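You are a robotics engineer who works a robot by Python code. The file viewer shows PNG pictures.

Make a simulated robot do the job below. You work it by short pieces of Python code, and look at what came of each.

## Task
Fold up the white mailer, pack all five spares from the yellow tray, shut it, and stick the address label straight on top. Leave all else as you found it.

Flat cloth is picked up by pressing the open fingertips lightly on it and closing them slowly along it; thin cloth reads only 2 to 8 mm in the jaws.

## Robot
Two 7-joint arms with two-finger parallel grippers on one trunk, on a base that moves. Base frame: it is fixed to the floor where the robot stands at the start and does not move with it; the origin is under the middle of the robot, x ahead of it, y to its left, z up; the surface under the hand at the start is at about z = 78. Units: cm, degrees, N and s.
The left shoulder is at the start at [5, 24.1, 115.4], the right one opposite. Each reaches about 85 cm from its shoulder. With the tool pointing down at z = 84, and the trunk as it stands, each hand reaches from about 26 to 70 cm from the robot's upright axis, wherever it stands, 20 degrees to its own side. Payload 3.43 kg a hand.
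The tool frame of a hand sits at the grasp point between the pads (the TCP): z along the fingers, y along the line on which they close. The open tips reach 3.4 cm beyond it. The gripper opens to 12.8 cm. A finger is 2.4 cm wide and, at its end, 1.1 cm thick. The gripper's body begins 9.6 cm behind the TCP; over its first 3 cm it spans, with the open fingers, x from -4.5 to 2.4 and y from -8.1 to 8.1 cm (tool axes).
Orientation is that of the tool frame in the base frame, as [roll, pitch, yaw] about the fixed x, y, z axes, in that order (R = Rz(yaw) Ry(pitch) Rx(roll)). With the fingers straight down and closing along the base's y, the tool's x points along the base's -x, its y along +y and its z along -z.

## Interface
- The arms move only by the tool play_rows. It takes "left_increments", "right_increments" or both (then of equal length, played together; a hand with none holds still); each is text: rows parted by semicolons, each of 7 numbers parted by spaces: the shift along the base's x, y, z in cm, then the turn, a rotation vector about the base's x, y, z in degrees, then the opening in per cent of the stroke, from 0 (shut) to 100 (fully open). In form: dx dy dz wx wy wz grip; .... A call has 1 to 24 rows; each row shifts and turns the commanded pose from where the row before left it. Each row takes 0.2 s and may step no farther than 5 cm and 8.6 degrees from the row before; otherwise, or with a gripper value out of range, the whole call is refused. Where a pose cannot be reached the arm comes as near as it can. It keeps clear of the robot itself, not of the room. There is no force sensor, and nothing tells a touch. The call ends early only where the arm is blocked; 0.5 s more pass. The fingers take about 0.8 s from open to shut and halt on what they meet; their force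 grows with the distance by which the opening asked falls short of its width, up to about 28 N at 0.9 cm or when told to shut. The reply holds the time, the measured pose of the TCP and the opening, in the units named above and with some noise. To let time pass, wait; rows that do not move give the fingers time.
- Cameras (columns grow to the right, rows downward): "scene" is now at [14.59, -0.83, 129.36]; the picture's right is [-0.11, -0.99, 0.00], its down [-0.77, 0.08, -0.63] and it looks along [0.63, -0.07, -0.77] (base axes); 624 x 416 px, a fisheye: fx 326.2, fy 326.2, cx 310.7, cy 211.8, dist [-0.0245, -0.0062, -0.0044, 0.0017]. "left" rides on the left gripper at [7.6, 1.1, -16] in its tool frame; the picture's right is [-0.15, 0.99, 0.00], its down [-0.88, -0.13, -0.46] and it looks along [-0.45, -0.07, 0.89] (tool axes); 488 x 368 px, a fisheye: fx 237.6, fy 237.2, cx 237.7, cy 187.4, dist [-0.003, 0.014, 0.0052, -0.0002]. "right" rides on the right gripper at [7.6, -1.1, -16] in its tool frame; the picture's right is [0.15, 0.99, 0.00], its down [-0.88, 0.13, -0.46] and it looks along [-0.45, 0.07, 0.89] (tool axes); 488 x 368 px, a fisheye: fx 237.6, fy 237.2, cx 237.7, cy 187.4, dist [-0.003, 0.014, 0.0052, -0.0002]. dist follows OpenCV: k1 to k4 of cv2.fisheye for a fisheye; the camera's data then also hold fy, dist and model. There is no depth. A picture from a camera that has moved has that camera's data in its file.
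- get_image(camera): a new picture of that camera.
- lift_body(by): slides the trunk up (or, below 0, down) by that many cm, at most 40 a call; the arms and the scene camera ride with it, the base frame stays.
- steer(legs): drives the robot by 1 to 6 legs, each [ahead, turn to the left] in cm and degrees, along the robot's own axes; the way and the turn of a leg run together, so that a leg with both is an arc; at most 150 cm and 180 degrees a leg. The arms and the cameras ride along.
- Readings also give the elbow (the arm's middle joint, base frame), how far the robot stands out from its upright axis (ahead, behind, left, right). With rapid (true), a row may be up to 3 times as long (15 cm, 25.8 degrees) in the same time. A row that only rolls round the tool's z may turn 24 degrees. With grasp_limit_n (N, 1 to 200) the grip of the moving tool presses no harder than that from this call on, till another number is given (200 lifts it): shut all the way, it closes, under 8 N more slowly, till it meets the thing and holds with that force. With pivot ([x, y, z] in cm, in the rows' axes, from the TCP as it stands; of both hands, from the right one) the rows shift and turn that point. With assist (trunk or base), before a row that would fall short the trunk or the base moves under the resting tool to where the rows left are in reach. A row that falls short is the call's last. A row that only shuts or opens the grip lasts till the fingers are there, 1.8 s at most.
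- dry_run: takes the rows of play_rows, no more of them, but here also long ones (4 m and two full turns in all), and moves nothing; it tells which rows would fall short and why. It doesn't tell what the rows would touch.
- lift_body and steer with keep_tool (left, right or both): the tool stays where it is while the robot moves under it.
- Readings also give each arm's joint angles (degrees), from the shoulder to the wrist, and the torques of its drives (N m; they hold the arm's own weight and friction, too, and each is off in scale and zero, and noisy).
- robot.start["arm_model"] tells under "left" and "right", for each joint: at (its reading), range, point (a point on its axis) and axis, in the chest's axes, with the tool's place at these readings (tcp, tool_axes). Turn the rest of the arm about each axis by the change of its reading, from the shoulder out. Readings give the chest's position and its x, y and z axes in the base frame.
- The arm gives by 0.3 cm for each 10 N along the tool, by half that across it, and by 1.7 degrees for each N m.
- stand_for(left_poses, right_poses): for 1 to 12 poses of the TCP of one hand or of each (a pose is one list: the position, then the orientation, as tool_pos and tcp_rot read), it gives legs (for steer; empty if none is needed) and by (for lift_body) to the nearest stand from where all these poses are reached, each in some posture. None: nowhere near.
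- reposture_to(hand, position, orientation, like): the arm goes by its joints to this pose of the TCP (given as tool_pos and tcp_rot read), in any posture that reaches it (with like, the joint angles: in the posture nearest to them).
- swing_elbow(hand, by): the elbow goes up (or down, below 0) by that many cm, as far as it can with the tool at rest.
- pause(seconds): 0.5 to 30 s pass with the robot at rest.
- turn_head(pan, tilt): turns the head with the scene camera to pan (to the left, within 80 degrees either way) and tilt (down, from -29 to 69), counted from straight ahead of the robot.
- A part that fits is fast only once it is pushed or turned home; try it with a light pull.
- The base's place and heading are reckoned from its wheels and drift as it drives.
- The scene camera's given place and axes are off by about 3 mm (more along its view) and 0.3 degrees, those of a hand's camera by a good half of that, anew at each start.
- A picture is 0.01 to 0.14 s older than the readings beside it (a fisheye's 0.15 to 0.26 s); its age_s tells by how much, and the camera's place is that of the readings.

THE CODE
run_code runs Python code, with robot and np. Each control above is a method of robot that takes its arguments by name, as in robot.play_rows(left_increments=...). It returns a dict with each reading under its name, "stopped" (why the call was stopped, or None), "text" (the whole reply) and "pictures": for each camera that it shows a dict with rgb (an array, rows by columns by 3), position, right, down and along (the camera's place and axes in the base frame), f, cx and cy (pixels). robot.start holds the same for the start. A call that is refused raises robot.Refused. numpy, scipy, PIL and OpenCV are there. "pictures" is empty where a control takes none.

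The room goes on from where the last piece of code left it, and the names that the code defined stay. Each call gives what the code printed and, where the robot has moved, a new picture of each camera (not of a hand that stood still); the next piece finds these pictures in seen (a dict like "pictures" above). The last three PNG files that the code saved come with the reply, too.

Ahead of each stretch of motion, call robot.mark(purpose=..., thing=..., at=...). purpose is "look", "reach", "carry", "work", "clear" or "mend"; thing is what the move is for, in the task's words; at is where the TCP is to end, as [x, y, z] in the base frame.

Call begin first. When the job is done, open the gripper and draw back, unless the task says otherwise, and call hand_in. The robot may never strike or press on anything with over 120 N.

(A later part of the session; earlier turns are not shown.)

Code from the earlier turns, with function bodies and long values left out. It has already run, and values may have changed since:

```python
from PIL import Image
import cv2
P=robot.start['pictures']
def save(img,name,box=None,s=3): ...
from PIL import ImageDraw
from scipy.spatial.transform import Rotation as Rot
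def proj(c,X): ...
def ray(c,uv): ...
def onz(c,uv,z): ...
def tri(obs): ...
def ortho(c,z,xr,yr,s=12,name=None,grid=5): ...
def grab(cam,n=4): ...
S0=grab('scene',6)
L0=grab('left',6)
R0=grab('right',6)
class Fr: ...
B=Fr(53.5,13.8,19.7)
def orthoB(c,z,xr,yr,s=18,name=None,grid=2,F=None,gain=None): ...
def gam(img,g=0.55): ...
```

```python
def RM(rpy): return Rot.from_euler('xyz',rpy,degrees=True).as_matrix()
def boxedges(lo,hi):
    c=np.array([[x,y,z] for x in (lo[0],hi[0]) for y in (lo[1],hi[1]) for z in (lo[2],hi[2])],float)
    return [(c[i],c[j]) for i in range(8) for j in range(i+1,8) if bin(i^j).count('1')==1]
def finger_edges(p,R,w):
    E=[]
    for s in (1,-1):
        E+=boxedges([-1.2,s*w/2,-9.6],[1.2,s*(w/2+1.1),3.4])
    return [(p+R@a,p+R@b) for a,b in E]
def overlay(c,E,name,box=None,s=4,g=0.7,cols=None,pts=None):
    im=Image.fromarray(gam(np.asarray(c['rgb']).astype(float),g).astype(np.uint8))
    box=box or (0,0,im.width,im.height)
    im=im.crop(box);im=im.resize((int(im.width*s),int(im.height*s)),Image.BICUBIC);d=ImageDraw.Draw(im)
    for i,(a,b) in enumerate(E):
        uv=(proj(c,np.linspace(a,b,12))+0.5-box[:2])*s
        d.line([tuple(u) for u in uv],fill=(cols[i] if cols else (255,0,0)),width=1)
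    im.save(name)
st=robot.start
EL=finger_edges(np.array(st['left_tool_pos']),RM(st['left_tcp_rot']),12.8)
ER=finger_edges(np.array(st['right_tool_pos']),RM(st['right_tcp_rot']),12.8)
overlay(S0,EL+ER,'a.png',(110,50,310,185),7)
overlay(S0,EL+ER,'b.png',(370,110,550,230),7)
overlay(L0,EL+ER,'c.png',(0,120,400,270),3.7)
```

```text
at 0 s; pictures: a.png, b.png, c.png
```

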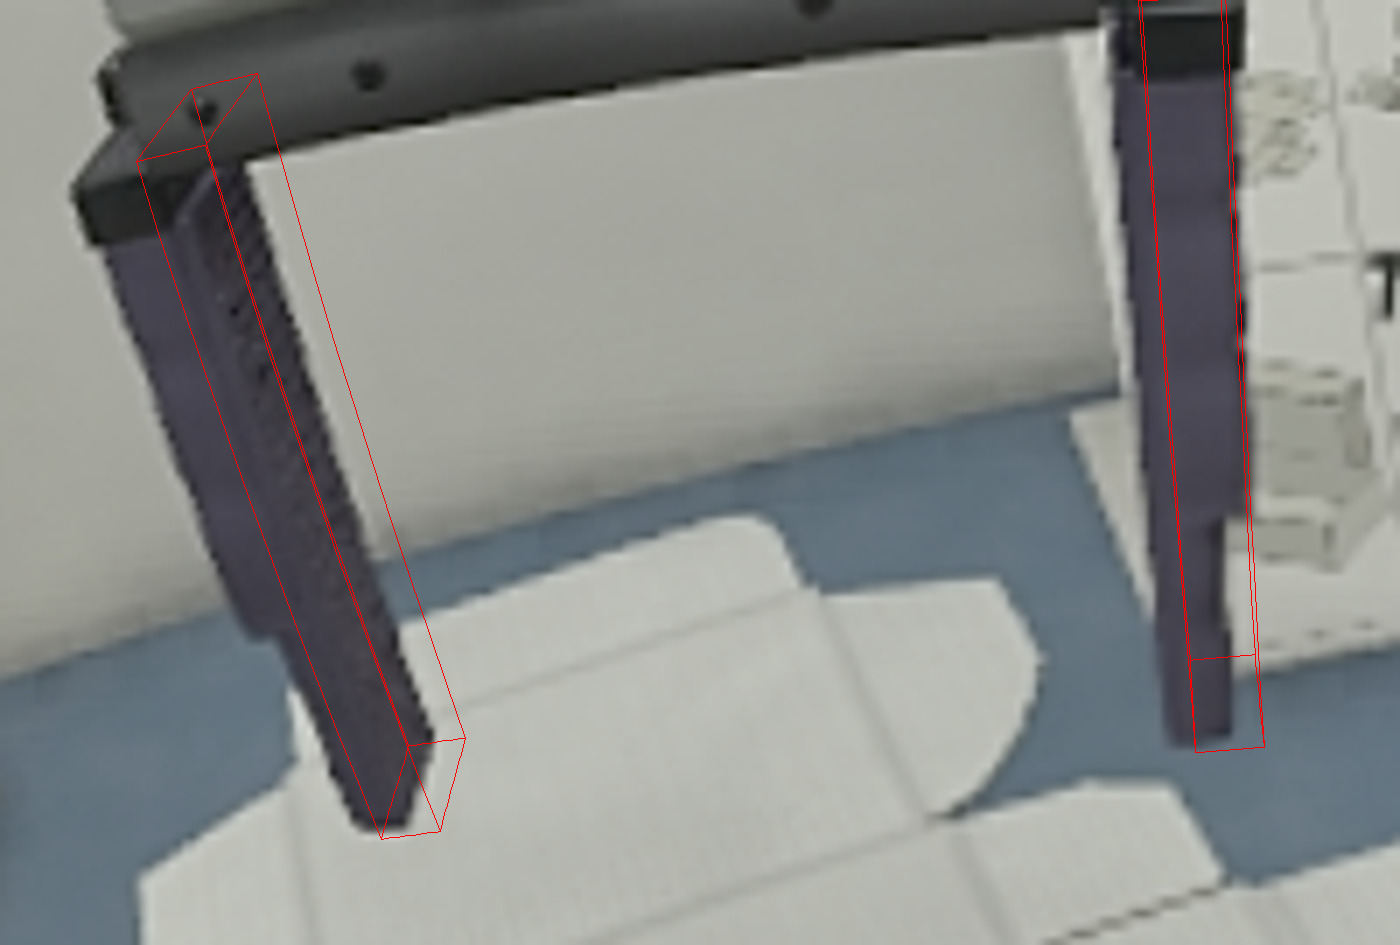

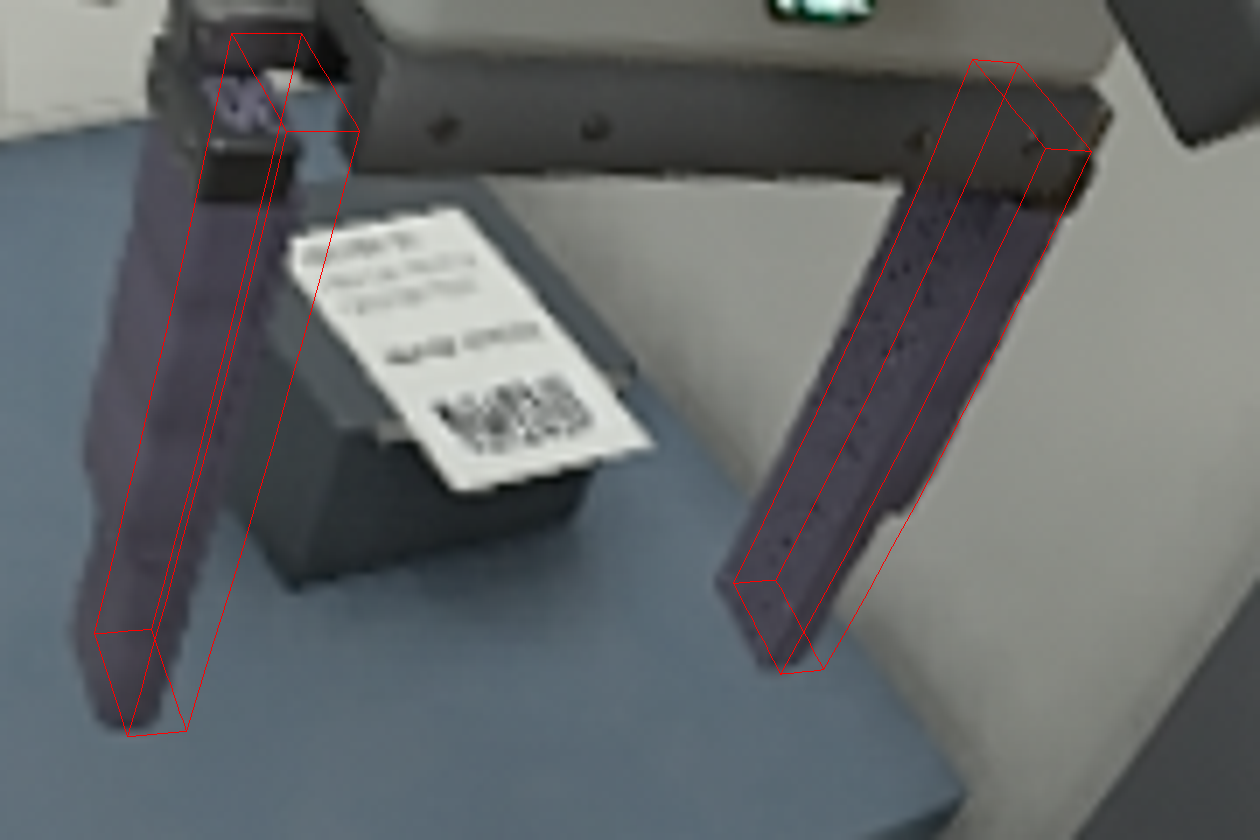

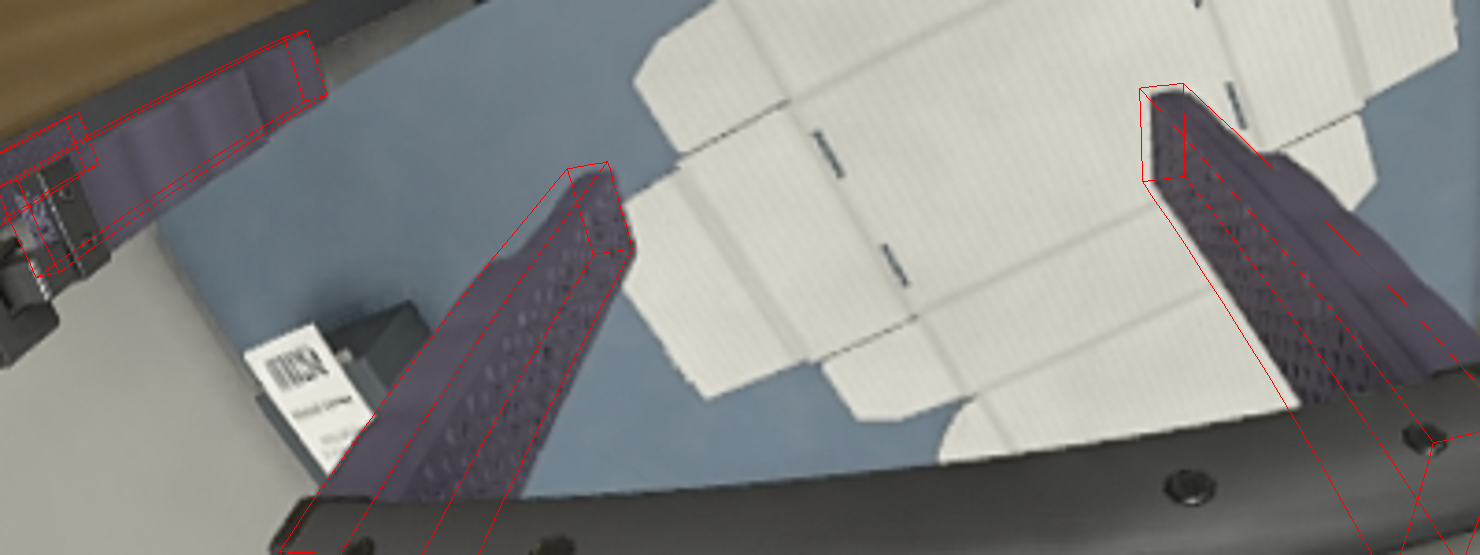

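```python
from scipy.optimize import least_squares
from scipy.ndimage import map_coordinates, gaussian_filter
CAL={k:np.zeros(6) for k in ('scene','left','right')}
def cal(c,d):
    A=np.stack([c['right'],c['down'],c['along']],1)
    U,_,Vt=np.linalg.svd(A);A=U@Vt
    A2=A@Rot.from_rotvec(np.radians(d[3:])).as_matrix()
    o=dict(c);o['position']=c['position']+A@d[:3];o['right'],o['down'],o['along']=A2.T;return o
# parameters of the blank
names=['fw','ear','lidx','tuck','wing','inner','slot','bx','ey','oy','ly','bw','sp','tky']
par0=dict(fw=15.0,ear=18.85,lidx=30.0,tuck=36.7,wing=17.2,inner=26.95,slot=11.25,bx=7.7,ey=11.55,oy=11.8,ly=10.75,bw=15.05,sp=19.6,tky=10.35,gap=7.9)
names=list(par0)
def segs(p):
    S=[]  # (a,b,kind,normal) kind 'e': edge with outward normal, 'l': dark line
    for s in (1,-1):
        S+=[((-p['fw'],s*2),(-p['fw'],s*11),'e',(-1,0)),
            ((-8.6,s*p['ear']),(-12.6,s*p['ear']),'e',(0,s)),((8.6,s*p['ear']),(12.6,s*p['ear']),'e',(0,s)),
            ((-1.8,s*p['inner']),(1.8,s*p['inner']),'e',(0,s)),
            ((p['tuck'],0),(p['tuck'],s*7.5),'e',(1,0)),
            ((22.5,s*p['wing']),(26.5,s*p['wing']),'e',(0,s)),
            ((3,s*p['slot']),(5.2,s*p['slot']),'l',(0,1)),((-3,s*p['slot']),(-5.2,s*p['slot']),'l',(0,1)),
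            ((s*p['bx'],-10),(s*p['bx'],10),'l',(1,0)),
            ((s*p['gap'],12.5),(s*p['gap'],18),'l',(1,0)),((s*p['gap'],-12.5),(s*p['gap'],-18),'l',(1,0)),
            ((-8.6,s*p['ey']),(-14,s*p['ey']),'l',(0,1)),((8.6,s*p['ey']),(14,s*p['ey']),'l',(0,1)),
            ((-1.8,s*p['oy']),(1.8,s*p['oy']),'l',(0,1)),
            ((17,s*p['ly']),(28.5,s*p['ly']),'l',(0,1)),
            ((p['bw'],0),(p['bw'],s*10),'l',(1,0)),((p['lidx'],0),(p['lidx'],s*9),'l',(1,0))]
    return S
def samples(p):
    out=[]
    for a,b,k,n in segs(p):
        for t in (0.17,0.5,0.83): out.append((np.array(a)*(1-t)+np.array(b)*t,k,np.array(n,float),(np.array(b)-np.array(a))/6))
    return out
def measure(c,F,z,p,rng=0.9):
    g=np.asarray(c['rgb']).astype(float)[...,0];obs=[]
    ts=np.arange(-rng-0.4,rng+0.4,0.03)
    for i,(q,k,n,h) in enumerate(samples(p)):
        pts=q[None,None]+ts[:,None,None]*n+np.linspace(-1,1,9)[None,:,None]*h
        uv=proj(c,F.w(np.concatenate([pts,np.full(pts.shape[:2]+(1,),z)],-1)))
        v=map_coordinates(g,[uv[...,1],uv[...,0]],order=3,mode='nearest')
        if k=='e':
            pr=gaussian_filter(v.mean(1),2);d=-np.gradient(pr);j=np.argmax(d[12:-12])+12
            if pr[max(j-14,0)]<110 or pr[min(j+14,len(pr)-1)]>0.65*pr[max(j-14,0)] or v[min(j+20,len(pr)-1)].min()<35: continue
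        else:
            pr=gaussian_filter(v.mean(1),3);j=np.argmin((pr-gaussian_filter(pr,15))[12:-12])+12
            if v[:4].min()<110 or v[-4:].min()<110: continue
        obs.append((i,proj(c,F.w(np.r_[q+ts[j]*n,z]))))
    return obs
raw={'scene':S0,'left':L0,'right':R0}
obs={'scene':measure(S0,Fr(*B.w([0.2,0.45,0])[:2],19.7),78,par0,0.5),'left':measure(L0,Fr(*B.w([-0.37,-0.1,0])[:2],19.7),78,par0,0.5),'right':measure(R0,Fr(*B.w([-0.4,0.1,0])[:2],19.7),78,par0,0.5)}
print({k:len(v) for k,v in obs.items()})
def fp(h,x,y): return np.array(st[h+'_tool_pos'])+RM(st[h+'_tcp_rot'])@np.array([x,y,3.4])
fobs=[('scene',fp('left',-1.2,6.4),np.array([434,735])/7+[110,50]-.5),('scene',fp('left',1.2,6.4),np.array([409,829])/7+[110,50]-.5),
('scene',fp('left',1.2,-6.4),np.array([1167,748])/7+[110,50]-.5),('scene',fp('right',1.2,6.4),np.array([160,727])/7+[370,110]-.5),
('scene',fp('right',-1.2,-6.4),np.array([714,580])/7+[370,110]-.5),
('left',fp('left',1.2,-6.4),np.array([612,168])/3.7+[0,120]-.5),('left',fp('left',-1.2,-6.4),np.array([636,250])/3.7+[0,120]-.5),
('left',fp('left',1.2,6.4),np.array([1151,93])/3.7+[0,120]-.5),('left',fp('left',-1.2,6.4),np.array([1154,180])/3.7+[0,120]-.5)]
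def res(v):
    r=[];F=Fr(*v[18:21]);z=v[21];p=dict(zip(names,v[22:]));sm=samples(p)
    cs={k:cal(raw[k],v[6*i:6*i+6]) for i,k in enumerate(raw)}
    for k in raw:
        uv=np.array([o[1] for o in obs[k]]);X=F.l(onz(cs[k],uv,z))[:,:2]
        r+=[((X[j]-sm[i][0])@sm[i][2])/0.08 for j,(i,_) in enumerate(obs[k])]
    for k,X,uv in fobs: r+=list((proj(cs[k],X)-uv)/0.7)
    r+=list(v[:18]/np.array([.3,.3,.45,.3,.3,.3]+[.18,.18,.25,.18,.18,.18]*2))
    r+=[(z-78.15)/0.6]+list((v[22:]-np.array(list(par0.values())))/1.0)
    return np.array(r)
v0=np.r_[np.zeros(18),53.3,13.6,19.7,78.15,list(par0.values())]
sol=least_squares(res,v0,loss='soft_l1');v=sol.x
sd=np.sqrt(np.diag(np.linalg.inv(sol.jac.T@sol.jac)))
np.set_printoptions(precision=2,suppress=True,linewidth=160)
print(v[:18].reshape(3,6));print(v[18:22],sd[18:22]);print(dict(zip(names,np.round(v[22:],2))));print(np.sqrt(np.mean(sol.fun**2)))
for i,k in enumerate(raw): CAL[k]=v[6*i:6*i+6].copy()
par=dict(zip(names,v[22:]));B=Fr(*v[18:21]);ZT=v[21]
Sc=cal(S0,CAL['scene']);Lc=cal(L0,CAL['left']);Rc=cal(R0,CAL['right'])
print('floor pts',onz(Sc,np.array([[400,283],[428,372],[445,398],[175,396]]),0))
print('table corners',onz(Sc,np.array([[30,352],[508,225],[61,164]]),78))
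```

```text
{'scene': 99, 'left': 71, 'right': 49}
[[ 0.38 -0.15  0.22 -0.31  0.19 -0.12]
 [-0.25 -0.06  0.14  0.02  0.2   0.16]
 [-0.01  0.01 -0.04 -0.06 -0.32  0.08]]
[53.03 13.5  19.51 78.22] [0.14 0.08 0.13 0.21]
{'fw': np.float64(14.89), 'ear': np.float64(18.68), 'lidx': np.float64(29.71), 'tuck': np.float64(36.5), 'wing': np.float64(17.05), 'inner': np.float64(26.83), 'slot': np.float64(11.15), 'bx': np.float64(7.62), 'ey': np.float64(11.43), 'oy': np.float64(11.76), 'ly': np.float64(10.63), 'bw': np.float64(14.86), 'sp': np.float64(19.6), 'tky': np.float64(10.35), 'gap': np.float64(7.86)}
0.39451448543995815
floor pts [[ 73.35 -48.71   0.  ]
 [ 30.56 -51.34   0.  ]
 [ 17.51 -56.21   0.  ]
 [ 30.11  51.28   0.  ]]
table corners [[ 25.1   55.89  78.  ]
 [ 47.42 -50.01  78.  ]
 [ 83.26  69.05  78.  ]]
at 0 s; pictures: none, as the robot has not moved
```

```python
def ortho2(c,z,xr,yr,s,name,grid=10,g=0.5):
    c=dict(c);c['rgb']=gam(c['rgb'],g);ortho(c,z,xr,yr,s,name,grid)
ortho2(Sc,0,(-10,110),(-90,90),7,'a.png')
ortho2(Rc,0,(-30,90),(-90,90),7,'b.png')
save(gam(R0['rgb'],0.5),'c.png',None,2.6)
```

```text
at 0 s; pictures: a.png, b.png, c.png
```

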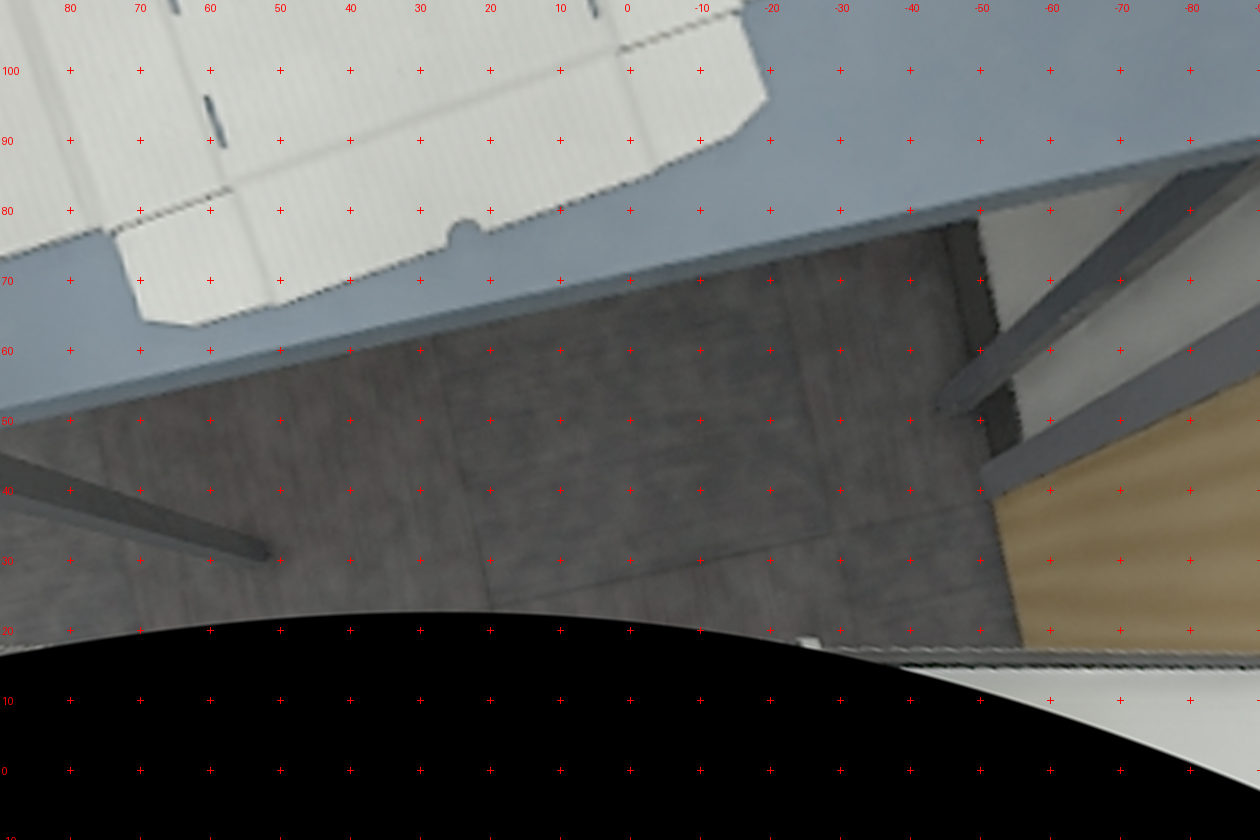

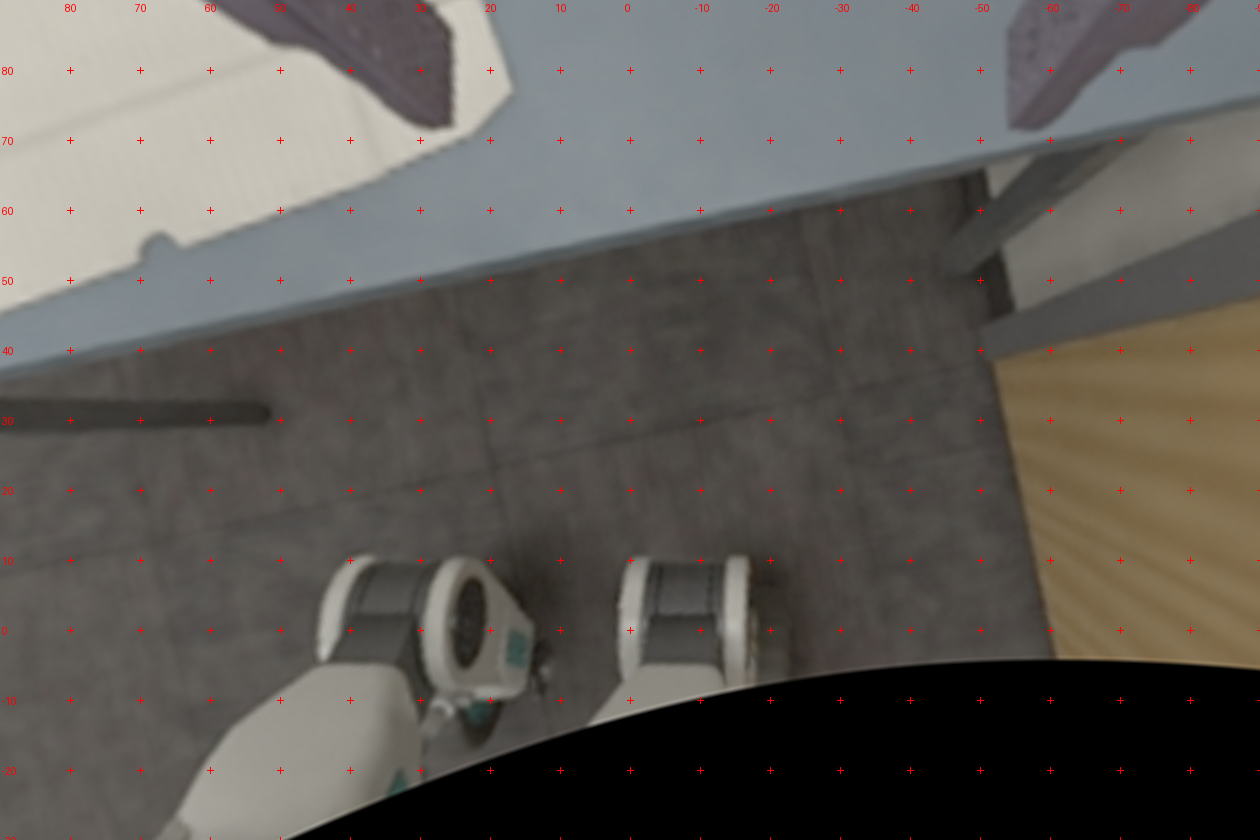

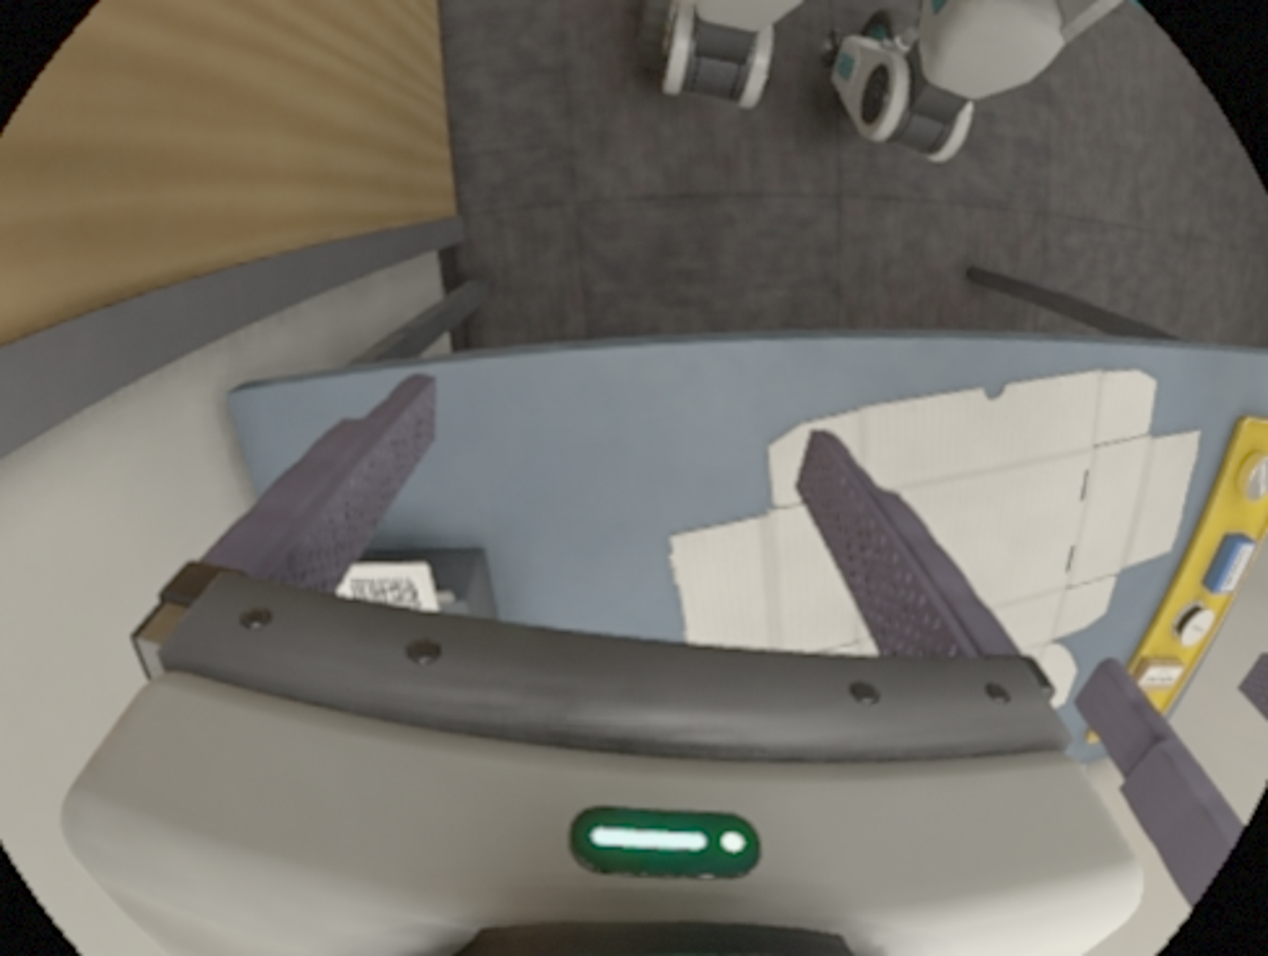

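```python
robot.mark(purpose='reach',thing='white mailer',at=[50,10,100])
r=robot.steer(legs=[[9,19.6]])
print(r['text'])
```

```text
t: 1.8
left_tool_pos: [47.99, 22.02, 108.6]
left_tcp_rot: [-180.0, 0.0, -160.1]
left_width: 12.8
left_joint angles: [114.7, 21.0, -91.4, 90.3, -66.9, 97.2, -109.4]
left_joint torques: [14.03, 0.67, 5.64, -1.53, 0.02, 0.18, -0.05]
left_elbow: [27.37, 43.66, 127.94]
right_tool_pos: [52.49, -4.25, 102.3]
right_tcp_rot: [180.0, 0.0, -160.0]
right_width: 12.81
right_joint angles: [89.7, 48.4, -69.1, 115.7, -80.9, 108.6, -111.2]
right_joint torques: [10.9, -0.81, 4.03, -2.02, 0.09, 0.06, 0.17]
right_elbow: [50.15, -32.71, 116.05]
trunk travel left (down, up): [-32.5, 7.6]
robot x, y, heading: [8.67, 1.31, 19.7]
stands out: [48.1, 28.0, 39.1, 52.7]
chest position: [8.95, 1.47, 115.38]
chest axes: [[0.94, 0.3412, -0.0001], [-0.3412, 0.94, 0.0], [0.0001, 0.0, 1.0]]
head pan, tilt: [-6.3, 50.7]
at 2 s; pictures: scene, right, left
```

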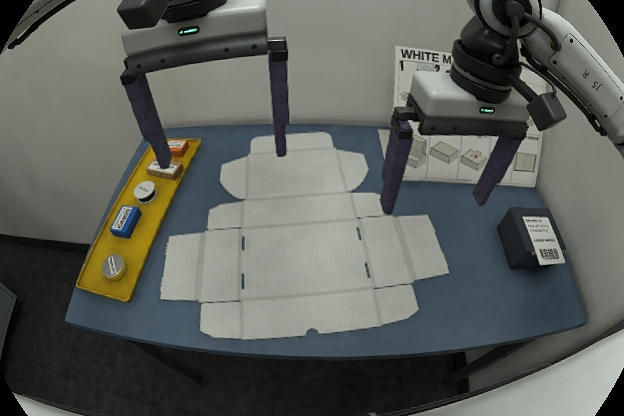

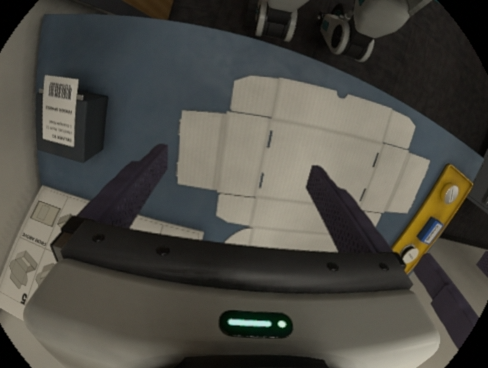

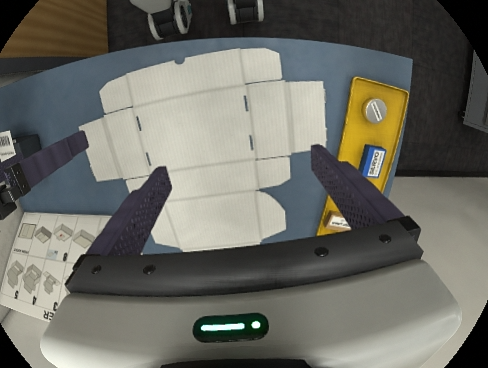

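```python
st1=r
S1=grab('scene',6);L1=grab('left',6);R1=grab('right',6)
raw1={'scene':S1,'left':L1,'right':R1}
obs1={k:measure(cal(raw1[k],CAL[k]),B,ZT,par,0.5) for k in raw1}
print({k:len(v) for k,v in obs1.items()})
def res2(v):
    r=list(res(v[:-3]));F=Fr(*v[-3:]);z=v[21];p=dict(zip(names,v[22:-3]));sm=samples(p)
    for i,k in enumerate(raw):
        c=cal(raw1[k],v[6*i:6*i+6]);uv=np.array([o[1] for o in obs1[k]]);X=F.l(onz(c,uv,z))[:,:2]
        r+=[((X[j]-sm[i][0])@sm[i][2])/0.08 for j,(i,_) in enumerate(obs1[k])]
    return np.array(r)
sol=least_squares(res2,np.r_[v,v[18:21]],loss='soft_l1');v2=sol.x
sd=np.sqrt(np.diag(np.linalg.inv(sol.jac.T@sol.jac)))
print(v2[:18].reshape(3,6));print(v2[18:22],sd[18:22],v2[-3:],sd[-3:]);print({a:round(float(b),2) for a,b in zip(names,v2[22:-3])});print(np.sqrt(np.mean(sol.fun**2)))
for i,k in enumerate(raw): CAL[k]=v2[6*i:6*i+6].copy()
par=dict(zip(names,v2[22:-3]));B=Fr(*v2[-3:]);ZT=v2[21]
Sc=cal(S1,CAL['scene']);Lc=cal(L1,CAL['left']);Rc=cal(R1,CAL['right'])
orthoB(Sc,ZT,(-30,45),(-60,50),12,'a.png',grid=5)
save(S1['rgb'],'b.png',(390,110,560,200),8)
save(L1['rgb'][::-1,::-1],'c.png',(360,40,488,165),9)
```

```text
{'scene': 94, 'left': 89, 'right': 68}
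[[ 0.42 -0.17  0.22 -0.31  0.15 -0.16]
 [-0.23 -0.06  0.13  0.08  0.17  0.19]
 [ 0.   -0.05  0.04 -0.05 -0.24  0.14]]
[52.97 13.49 19.52 78.27] [0.12 0.07 0.14 0.17] [52.93 13.82 19.82] [0.1  0.04 0.14]
{'fw': 14.87, 'ear': 18.66, 'lidx': 29.69, 'tuck': 36.47, 'wing': 17.02, 'inner': 26.79, 'slot': 11.13, 'bx': 7.61, 'ey': 11.42, 'oy': 11.75, 'ly': 10.61, 'bw': 14.84, 'sp': 19.6, 'tky': 10.35, 'gap': 7.85}
0.44850962373768954
at 2 s; pictures: a.png, b.png, c.png
```

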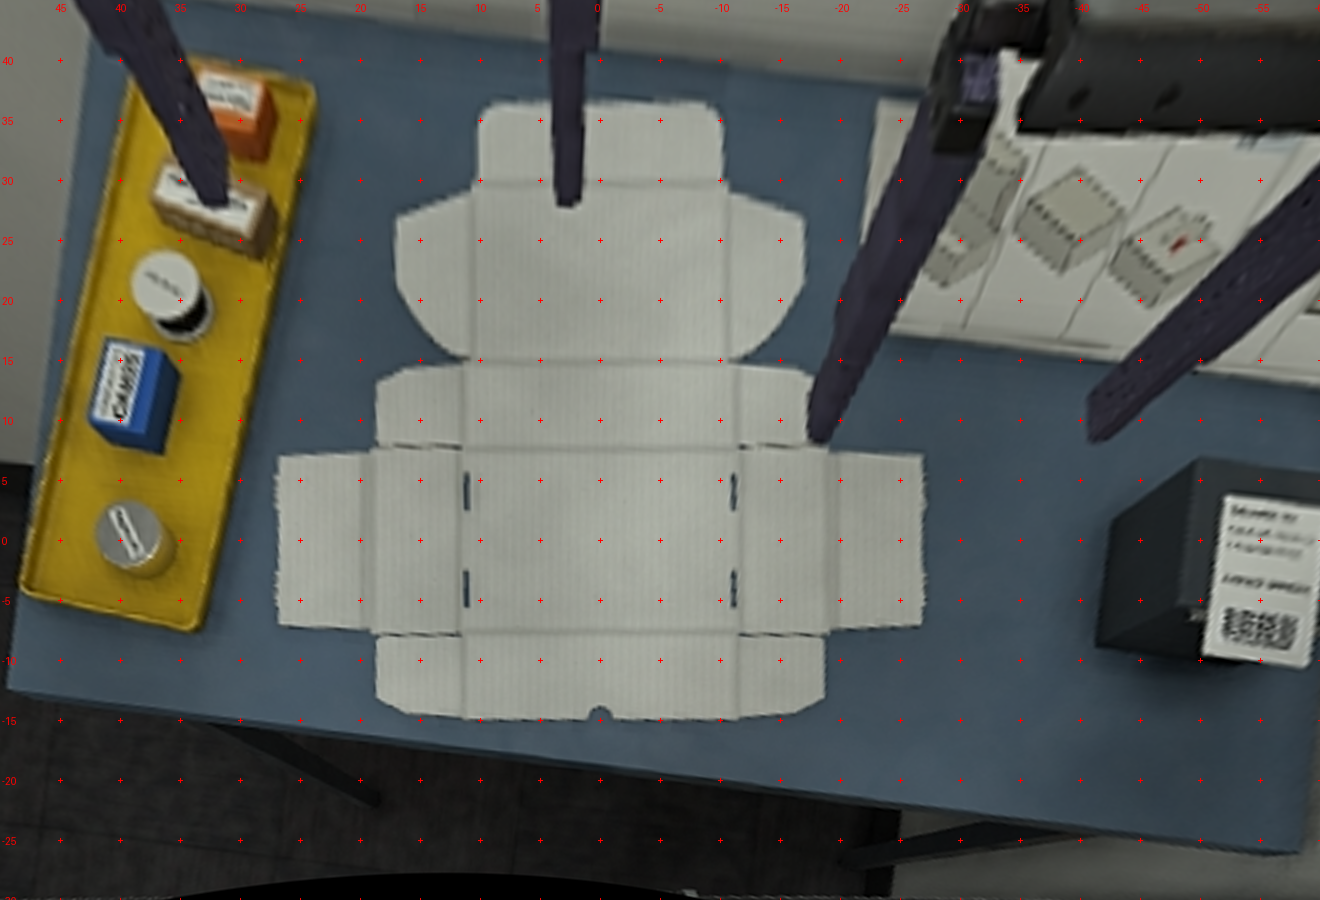

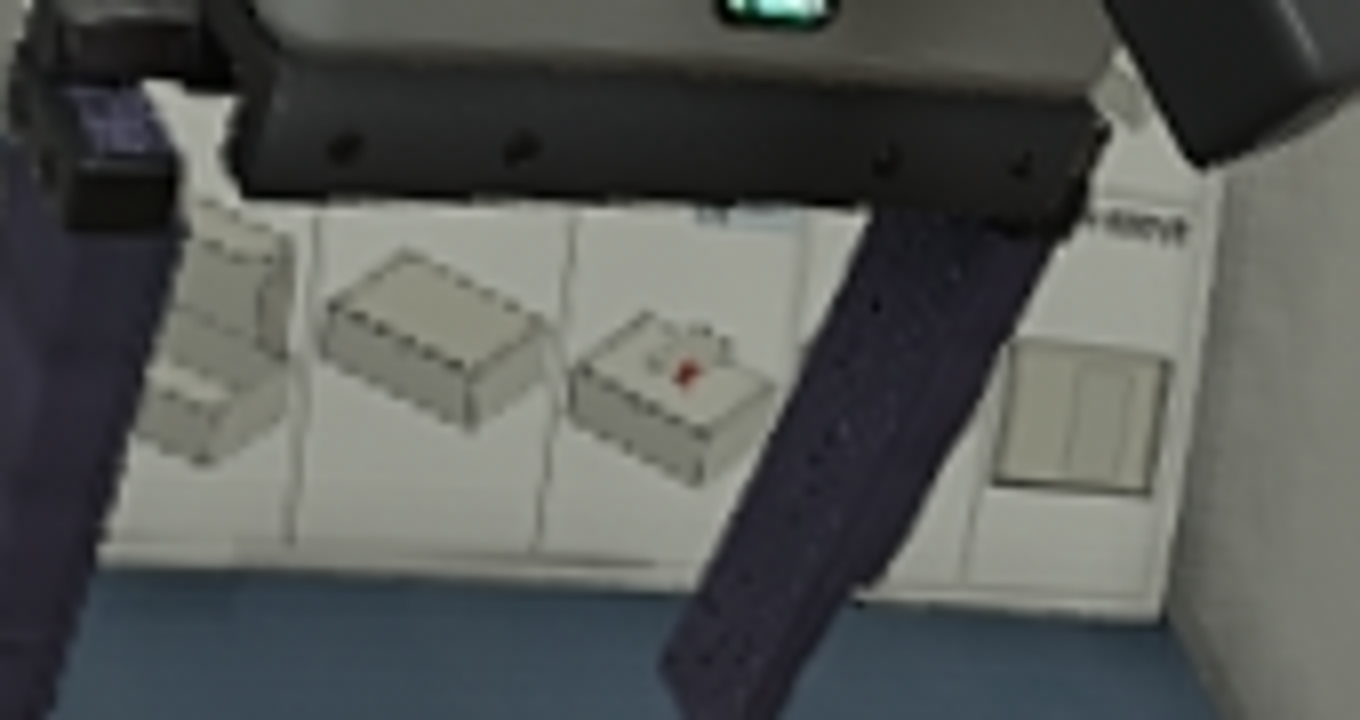

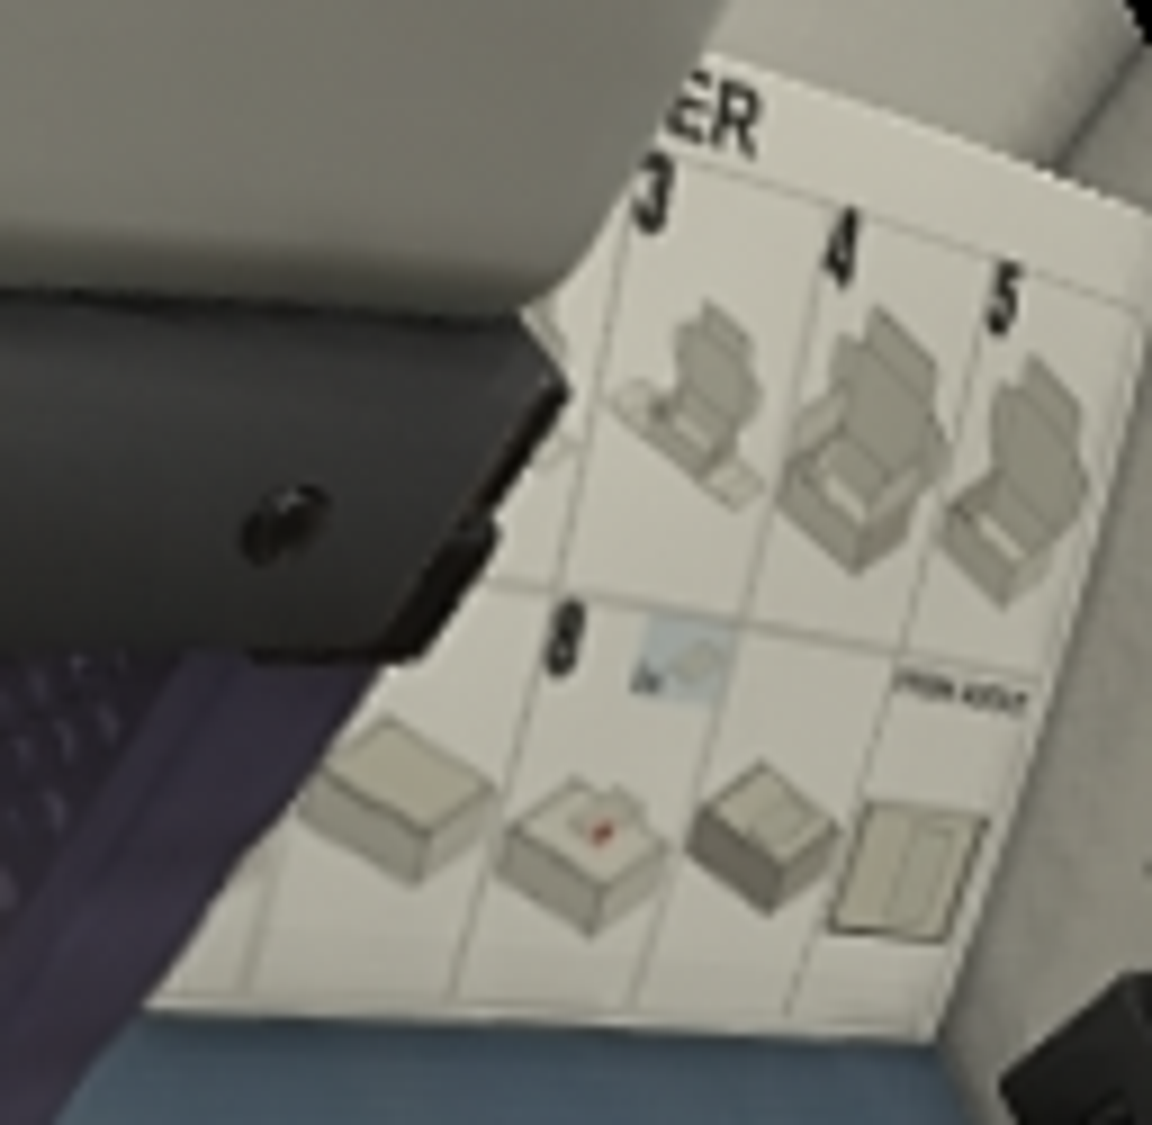

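```python
from scipy.spatial.transform import Slerp
TZ=78.1
W=Fr(B.o[0],B.o[1],B.a);W.o[2]=TZ      # box frame, z from the table top
def unit(a): a=np.asarray(a,float);return a/np.linalg.norm(a)
def ori(z,x):
    z=unit(z);x=np.asarray(x,float);x=unit(x-(x@z)*z);return np.stack([x,np.cross(z,x),z],1)
def rot(ax,deg): return Rot.from_rotvec(np.radians(deg)*unit({'x':[1,0,0],'y':[0,1,0],'z':[0,0,1]}[ax] if isinstance(ax,str) else ax)).as_matrix()
DOWN=ori([0,0,-1],[-1,0,0])
def pose(tip,R,w,f=0,F=None,off=None):
    """tip: box-frame place of the inner end edge of finger f (+1,-1; 0: middle); w: opening in cm -> world (p,R,w)"""
    F=F or W;o=np.array([0,f*w/2,3.4]) if off is None else np.asarray(off,float)
    return (F.w(np.asarray(tip,float)-R@o),F.R@R,w)
last=st1
def meas(h,r=None):
    r=r or last;return (np.array(r[h+'_tool_pos']),RM(r[h+'_tcp_rot']),r[h+'_width'])
CMD={h:(meas(h)[0],meas(h)[1],12.8) for h in ('left','right')}
def ang(Ra,Rb): return np.degrees(Rot.from_matrix(Rb@Ra.T).magnitude())
def lerp(a,b,t):
    return (a[0]*(1-t)+b[0]*t,Rot.from_rotvec(t*Rot.from_matrix(b[1]@a[1].T).as_rotvec()).as_matrix()@a[1],a[2]*(1-t)+b[2]*t)
def lin(a,b,n): return [lerp(a,b,(i+1)/n) for i in range(n)]
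def flow(pts,n=None,v=3.0,wv=7.0,rnd=0.3):
    """rows through via poses with rounded corners and eased ends"""
    d=[max(np.linalg.norm(b[0]-a[0])/v,ang(a[1],b[1])/wv,1e-3) for a,b in zip(pts[:-1],pts[1:])]
    cs=np.r_[0,np.cumsum(d)];T=cs[-1];n=n or int(np.ceil(T+1.2))
    def at(s):
        i=min(np.searchsorted(cs,s,'right')-1,len(d)-1);return lerp(pts[i],pts[i+1],(s-cs[i])/d[i])
    def sm(s):
        for i in range(1,len(d)):
            r_=rnd*min(d[i-1],d[i])
            if abs(s-cs[i])<r_:
                t=(s-cs[i]+r_)/(2*r_);return lerp(lerp(at(cs[i]-r_),pts[i],t),lerp(pts[i],at(cs[i]+r_),t),t)
        return at(s)
    wts=np.ones(n)
    if n>3: wts[0]=0.55;wts[-1]=0.45
    return [sm(s) for s in np.cumsum(wts)/wts.sum()*T]
def torows(c,path):
    out=[]
    for p in path:
        d=p[0]-c[0];w=np.degrees(Rot.from_matrix(p[1]@c[1].T).as_rotvec())
        out.append(' '.join('%.4f'%x for x in np.r_[d,w,np.clip(p[2]/12.8*100,0,100)]));c=p
    return ';'.join(out)
def show(r=None):
    r=r or last
    for h in ('left','right'):
        m=meas(h,r);c=CMD[h]
        tip=W.l(m[0]+m[1]@[0,0,3.4]);e=W.R.T@(m[0]-c[0]);ew=W.R.T@np.degrees(Rot.from_matrix(m[1]@c[1].T).as_rotvec())
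        print(h,'tip',tip,'err',e,ew,'w %.2f/%.2f'%(m[2],c[2]),'q',np.round(r[h+'_joint angles']).astype(int),'tq',np.array(r[h+'_joint torques']),'elb',W.l(r[h+'_elbow']))
    print('t',r['t'],'stopped',r['stopped'],'chest z',r['chest position'][2])
def pad(L,Rr):
    n=max(len(L or []),len(Rr or []))
    return [(p+[p[-1]]*(n-len(p)) if p else None) for p in (L,Rr)],n
def dry(L=None,R=None,step=1):
    (L,R),n=pad(L,R);idx=sorted(set(np.round(np.linspace(0,n-1,min(n,24))).astype(int)));kw={}
    if L: kw['left_increments']=torows(CMD['left'],[L[i] for i in idx])
    if R: kw['right_increments']=torows(CMD['right'],[R[i] for i in idx])
    r=robot.dry_run(**kw);print(r['text'][:1500]);return r
def play(L=None,R=None,quiet=False,**extra):
    global last
    (L,R),n=pad(L,R)
    for h,p in (('left',L),('right',R)):
        if p:
            for a,b in zip([CMD[h]]+p[:-1],p): assert np.linalg.norm(b[0]-a[0])<=5 and ang(a[1],b[1])<=8.6,(h,np.linalg.norm(b[0]-a[0]),ang(a[1],b[1]))
    for i in range(0,n,24):
        kw=dict(extra)
        if L: kw['left_increments']=torows(CMD['left'],L[i:i+24])
        if R: kw['right_increments']=torows(CMD['right'],R[i:i+24])
        last=robot.play_rows(**kw)
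        if L: CMD['left']=L[i:i+24][-1]
        if R: CMD['right']=R[i:i+24][-1]
        if last['stopped']: print(last['text']);break
    if not quiet: show()
    return last
def mark(purpose,thing,p): robot.mark(purpose=purpose,thing=thing,at=[round(float(x),1) for x in p[0]])
RH=rot('x',-50)@DOWN          # holder: leaning out to the left
RWk=rot('y',-1.8)@ori([0,0,-1],[0,1,0])
print(RH[:,2],RWk[:,2],RWk[:,1])
Lh=pose([4.6,-2.6,1.6],RH,0)
Rh=pose([-15.5,-3,0.6],RWk,12.8,-1)
pL=flow([CMD['left'],pose([4.6,0,10],rot('x',-45)@DOWN,0),Lh],15)
pR=flow([CMD['right'],pose([-15.5,-6,8],rot('z',12)@RWk,12.8,-1),Rh],15)
dry(pL,pR);
```

```text
[ 0.   -0.77 -0.64] [ 0.03  0.   -1.  ] [1.   0.   0.03]
every row is in reach
at 2 s; pictures: scene
```

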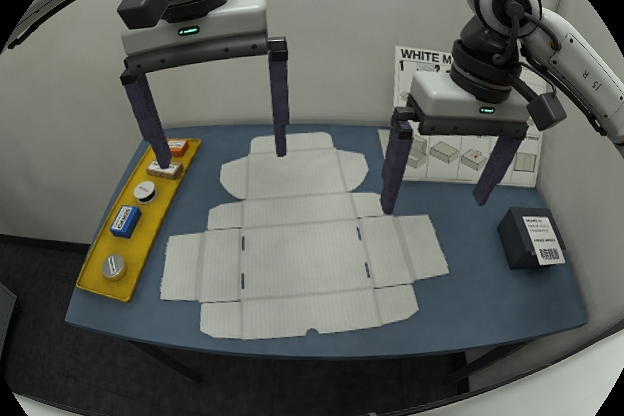

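```python
from scipy.spatial import cKDTree
def boxpts(lo,hi,d=0.6):
    lo,hi=np.minimum(lo,hi),np.maximum(lo,hi)
    g=[np.linspace(a,b,max(2,int(np.ceil((b-a)/d))+1)) for a,b in zip(lo,hi)]
    X=np.stack(np.meshgrid(*g,indexing='ij'),-1).reshape(-1,3)
    return X[(np.isclose(X,lo)|np.isclose(X,hi)).any(1)]
_u=np.random.RandomState(0).randn(500,3);_u/=np.linalg.norm(_u,axis=1)[:,None]
_a=np.linspace(0,2*np.pi,24,endpoint=False)
def handpts(h,p,part=None):
    w=p[2];s=1 if h=='left' else -1
    fing=np.vstack([np.vstack([boxpts([-1.2,k*w/2,0.4],[1.2,k*(w/2+1.1),3.4],0.4),boxpts([-1.2,k*w/2,-9.6],[1.2,k*(w/2+1.6),0.4],0.5)]) for k in (1,-1)])
    body=np.vstack([boxpts([-4.5,-6.9,-15],[2.4,6.9,-9.6],1)]+[boxpts([-2,k*w/2,-11],[2,k*(w/2+1.7),-8.6],1) for k in (1,-1)]+[boxpts([6.3,s*1.2-1.9,-19.8],[10.3,s*1.2+1.9,-15.3],1),
        np.array([[4.2*np.cos(a),4.2*np.sin(a),z] for a in _a for z in np.arange(-21,-14.9,1)]),_u*6+[0,0,-23.6]])
    X={'f':fing,'b':body,None:np.vstack([fing,body])}[part]
    return p[0]+X@p[1].T
def clear(L=None,R=None):
    (L,R),n=pad(L or [CMD['left']],R or [CMD['right']]);out=[]
    for a,b in zip(L,R):
        A=handpts('left',a);Bp=handpts('right',b)
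        out.append((cKDTree(A).query(Bp)[0].min(),handpts('left',a,'b')[:,2].min()-TZ,handpts('right',b,'b')[:,2].min()-TZ))
    o=np.array(out);print('hand-hand',np.round(o[:,0],1),'body over table L %.1f R %.1f'%(o[:,1].min(),o[:,2].min()))
clear(pL,pR)
# the coming fold of the front wall
def frontarc(phi,r,w,dz=-0.15): return pose([-7.61-r*np.cos(np.radians(phi)),-3,0.08+r*np.sin(np.radians(phi))+dz],RWk,w,-1)
Lp=pose([4.6,-2.6,0.7],RH,0)
clear([Lp],[frontarc(a,r_,w) for a,r_,w in ((0,7,12.8),(20,7,12.8),(45,7,12.8),(62,7,9),(90,6,5),(115,5.5,3.5),(135,5.3,3.5))])
```

```text
hand-hand [9.9 9.2 8.3 7.5 6.8 6.2 5.8 5.6 5.6 5.8 5.6 5.4 5.1 4.7 4.6] body over table L 4.7 R 12.5
hand-hand [3.7 3.7 2.5 4.8 5.3 4.3 2.7] body over table L 3.8 R 11.9
at 2 s; pictures: none, as the robot has not moved
```

```python
mark('reach','white mailer: base and front wall',Rh)
play(pL,pR);
```

```text
left tip [ 4.65 -2.47  1.49] err [ 0.04  0.13 -0.11] [ 0.1  -0.1   0.08] w 0.00/0.00 q [  65   28  -85   79  -69   44 -149] tq [15.89 -0.05  6.34  2.5   0.37 -0.27  0.05] elb [-14.99  40.31  25.05]
right tip [-8.87 -2.94  0.86] err [0.24 0.08 0.06] [-0.3   0.1  -0.22] w 12.81/12.80 q [  76   26  -93  114 -107   87   -1] tq [12.43 -0.49  4.43  1.7   0.01  0.02  0.18] elb [-12.65 -32.84  30.3 ]
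t 5.3 stopped None chest z 115.2
at 5 s; pictures: scene, right, left
```

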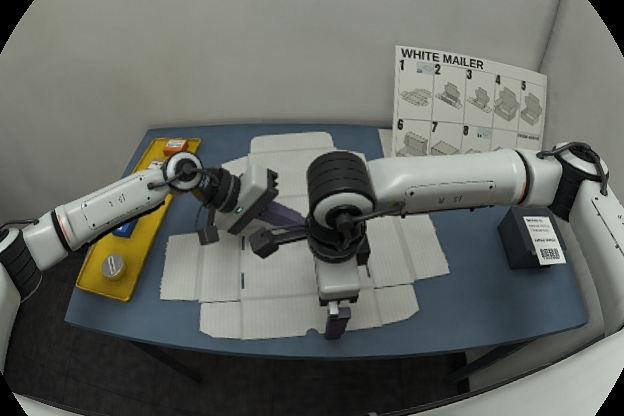

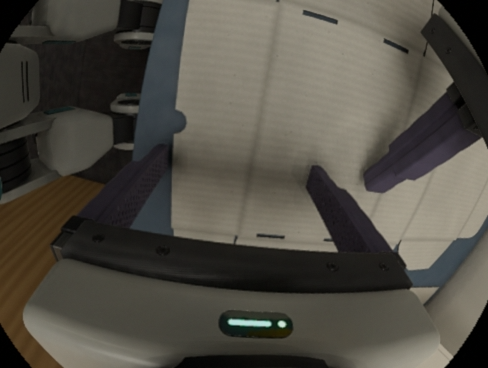

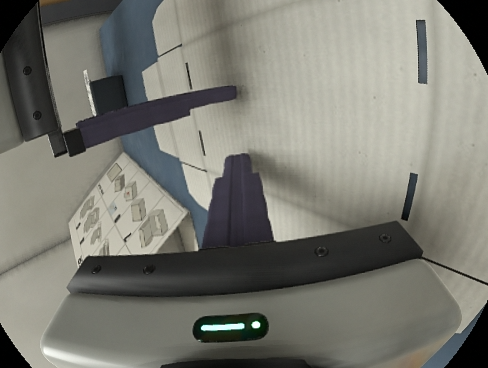

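```python
def avgread(n=6):
    rs=[robot.get_image(camera='scene') for i in range(n)];o={}
    for h in ('left','right'):
        ps=np.array([r[h+'_tool_pos'] for r in rs]);Rm=Rot.from_matrix([RM(r[h+'_tcp_rot']) for r in rs]).mean().as_matrix()
        o[h]=(ps.mean(0),Rm,np.mean([r[h+'_width'] for r in rs]));o[h+'sd']=ps.std(0);o[h+'tq']=np.mean([r[h+'_joint torques'] for r in rs],0)
    return o
a0=avgread();print(a0['leftsd'],a0['rightsd'],a0['lefttq'],a0['righttq'])
for h in ('left','right'): print(W.R.T@(a0[h][0]-CMD[h][0]))
def G(cam,n=3): return cal(grab(cam,n),CAL[cam])
S2=G('scene',5);L2=G('left',5);R2=G('right',5)
def flatE(z=0.15):
    return [(W.w(np.r_[a,z]),W.w(np.r_[b,z])) for a,b,k,n in segs(par)]
FE=lambda o:finger_edges(*o['left'])+finger_edges(*o['right'])
overlay(R2,flatE()+FE(a0),'a.png',(100,0,488,260),3.6)
overlay(L2,flatE()+FE(a0),'b.png',(100,0,488,260),3.6)
save(S2['rgb'],'c.png',(385,40,555,165),8)
```

```text
Traceback (most recent call last):
  File "code13", line 8, in <module>
    a0=avgread();print(a0['leftsd'],a0['rightsd'],a0['lefttq'],a0['righttq'])
  File "code13", line 5, in avgread
    ps=np.array([r[h+'_tool_pos'] for r in rs]);Rm=Rot.from_matrix([RM(r[h+'_tcp_rot']) for r in rs]).mean().as_matrix()
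                 ~^^^^^^^^^^^^^^^
KeyError: 'left_tool_pos'
at 5 s; pictures: none, as the robot has not moved
```

```python
r=robot.get_image(camera='left');print(r.keys(),r['text'][:400])
def G(cam,n=3): return cal(grab(cam,n),CAL[cam])
S2r=grab('scene',5);L2r=grab('left',5);R2r=grab('right',5)
S2=cal(S2r,CAL['scene']);L2=cal(L2r,CAL['left']);R2=cal(R2r,CAL['right'])
print([robot.get_image(camera='right')['pictures']['right']['position'] for i in range(4)])
def flatE(z=0.15):
    return [(W.w(np.r_[a,z]),W.w(np.r_[b,z])) for a,b,k,n in segs(par)]
FE=lambda:finger_edges(*meas('left'))+finger_edges(*meas('right'))
overlay(R2,flatE()+FE(),'a.png',(100,0,488,260),3.6)
overlay(L2,flatE()+FE(),'b.png',(100,0,488,260),3.6)
save(S2['rgb'],'c.png',(385,40,555,165),8)
```

```text
dict_keys(['stopped', 'text', 'taken', 'pictures']) taken
[array([41.47, 14.65, 98.24]), array([41.47, 14.65, 98.24]), array([41.47, 14.65, 98.24]), array([41.47, 14.65, 98.24])]
at 5 s; pictures: a.png, b.png, c.png
```

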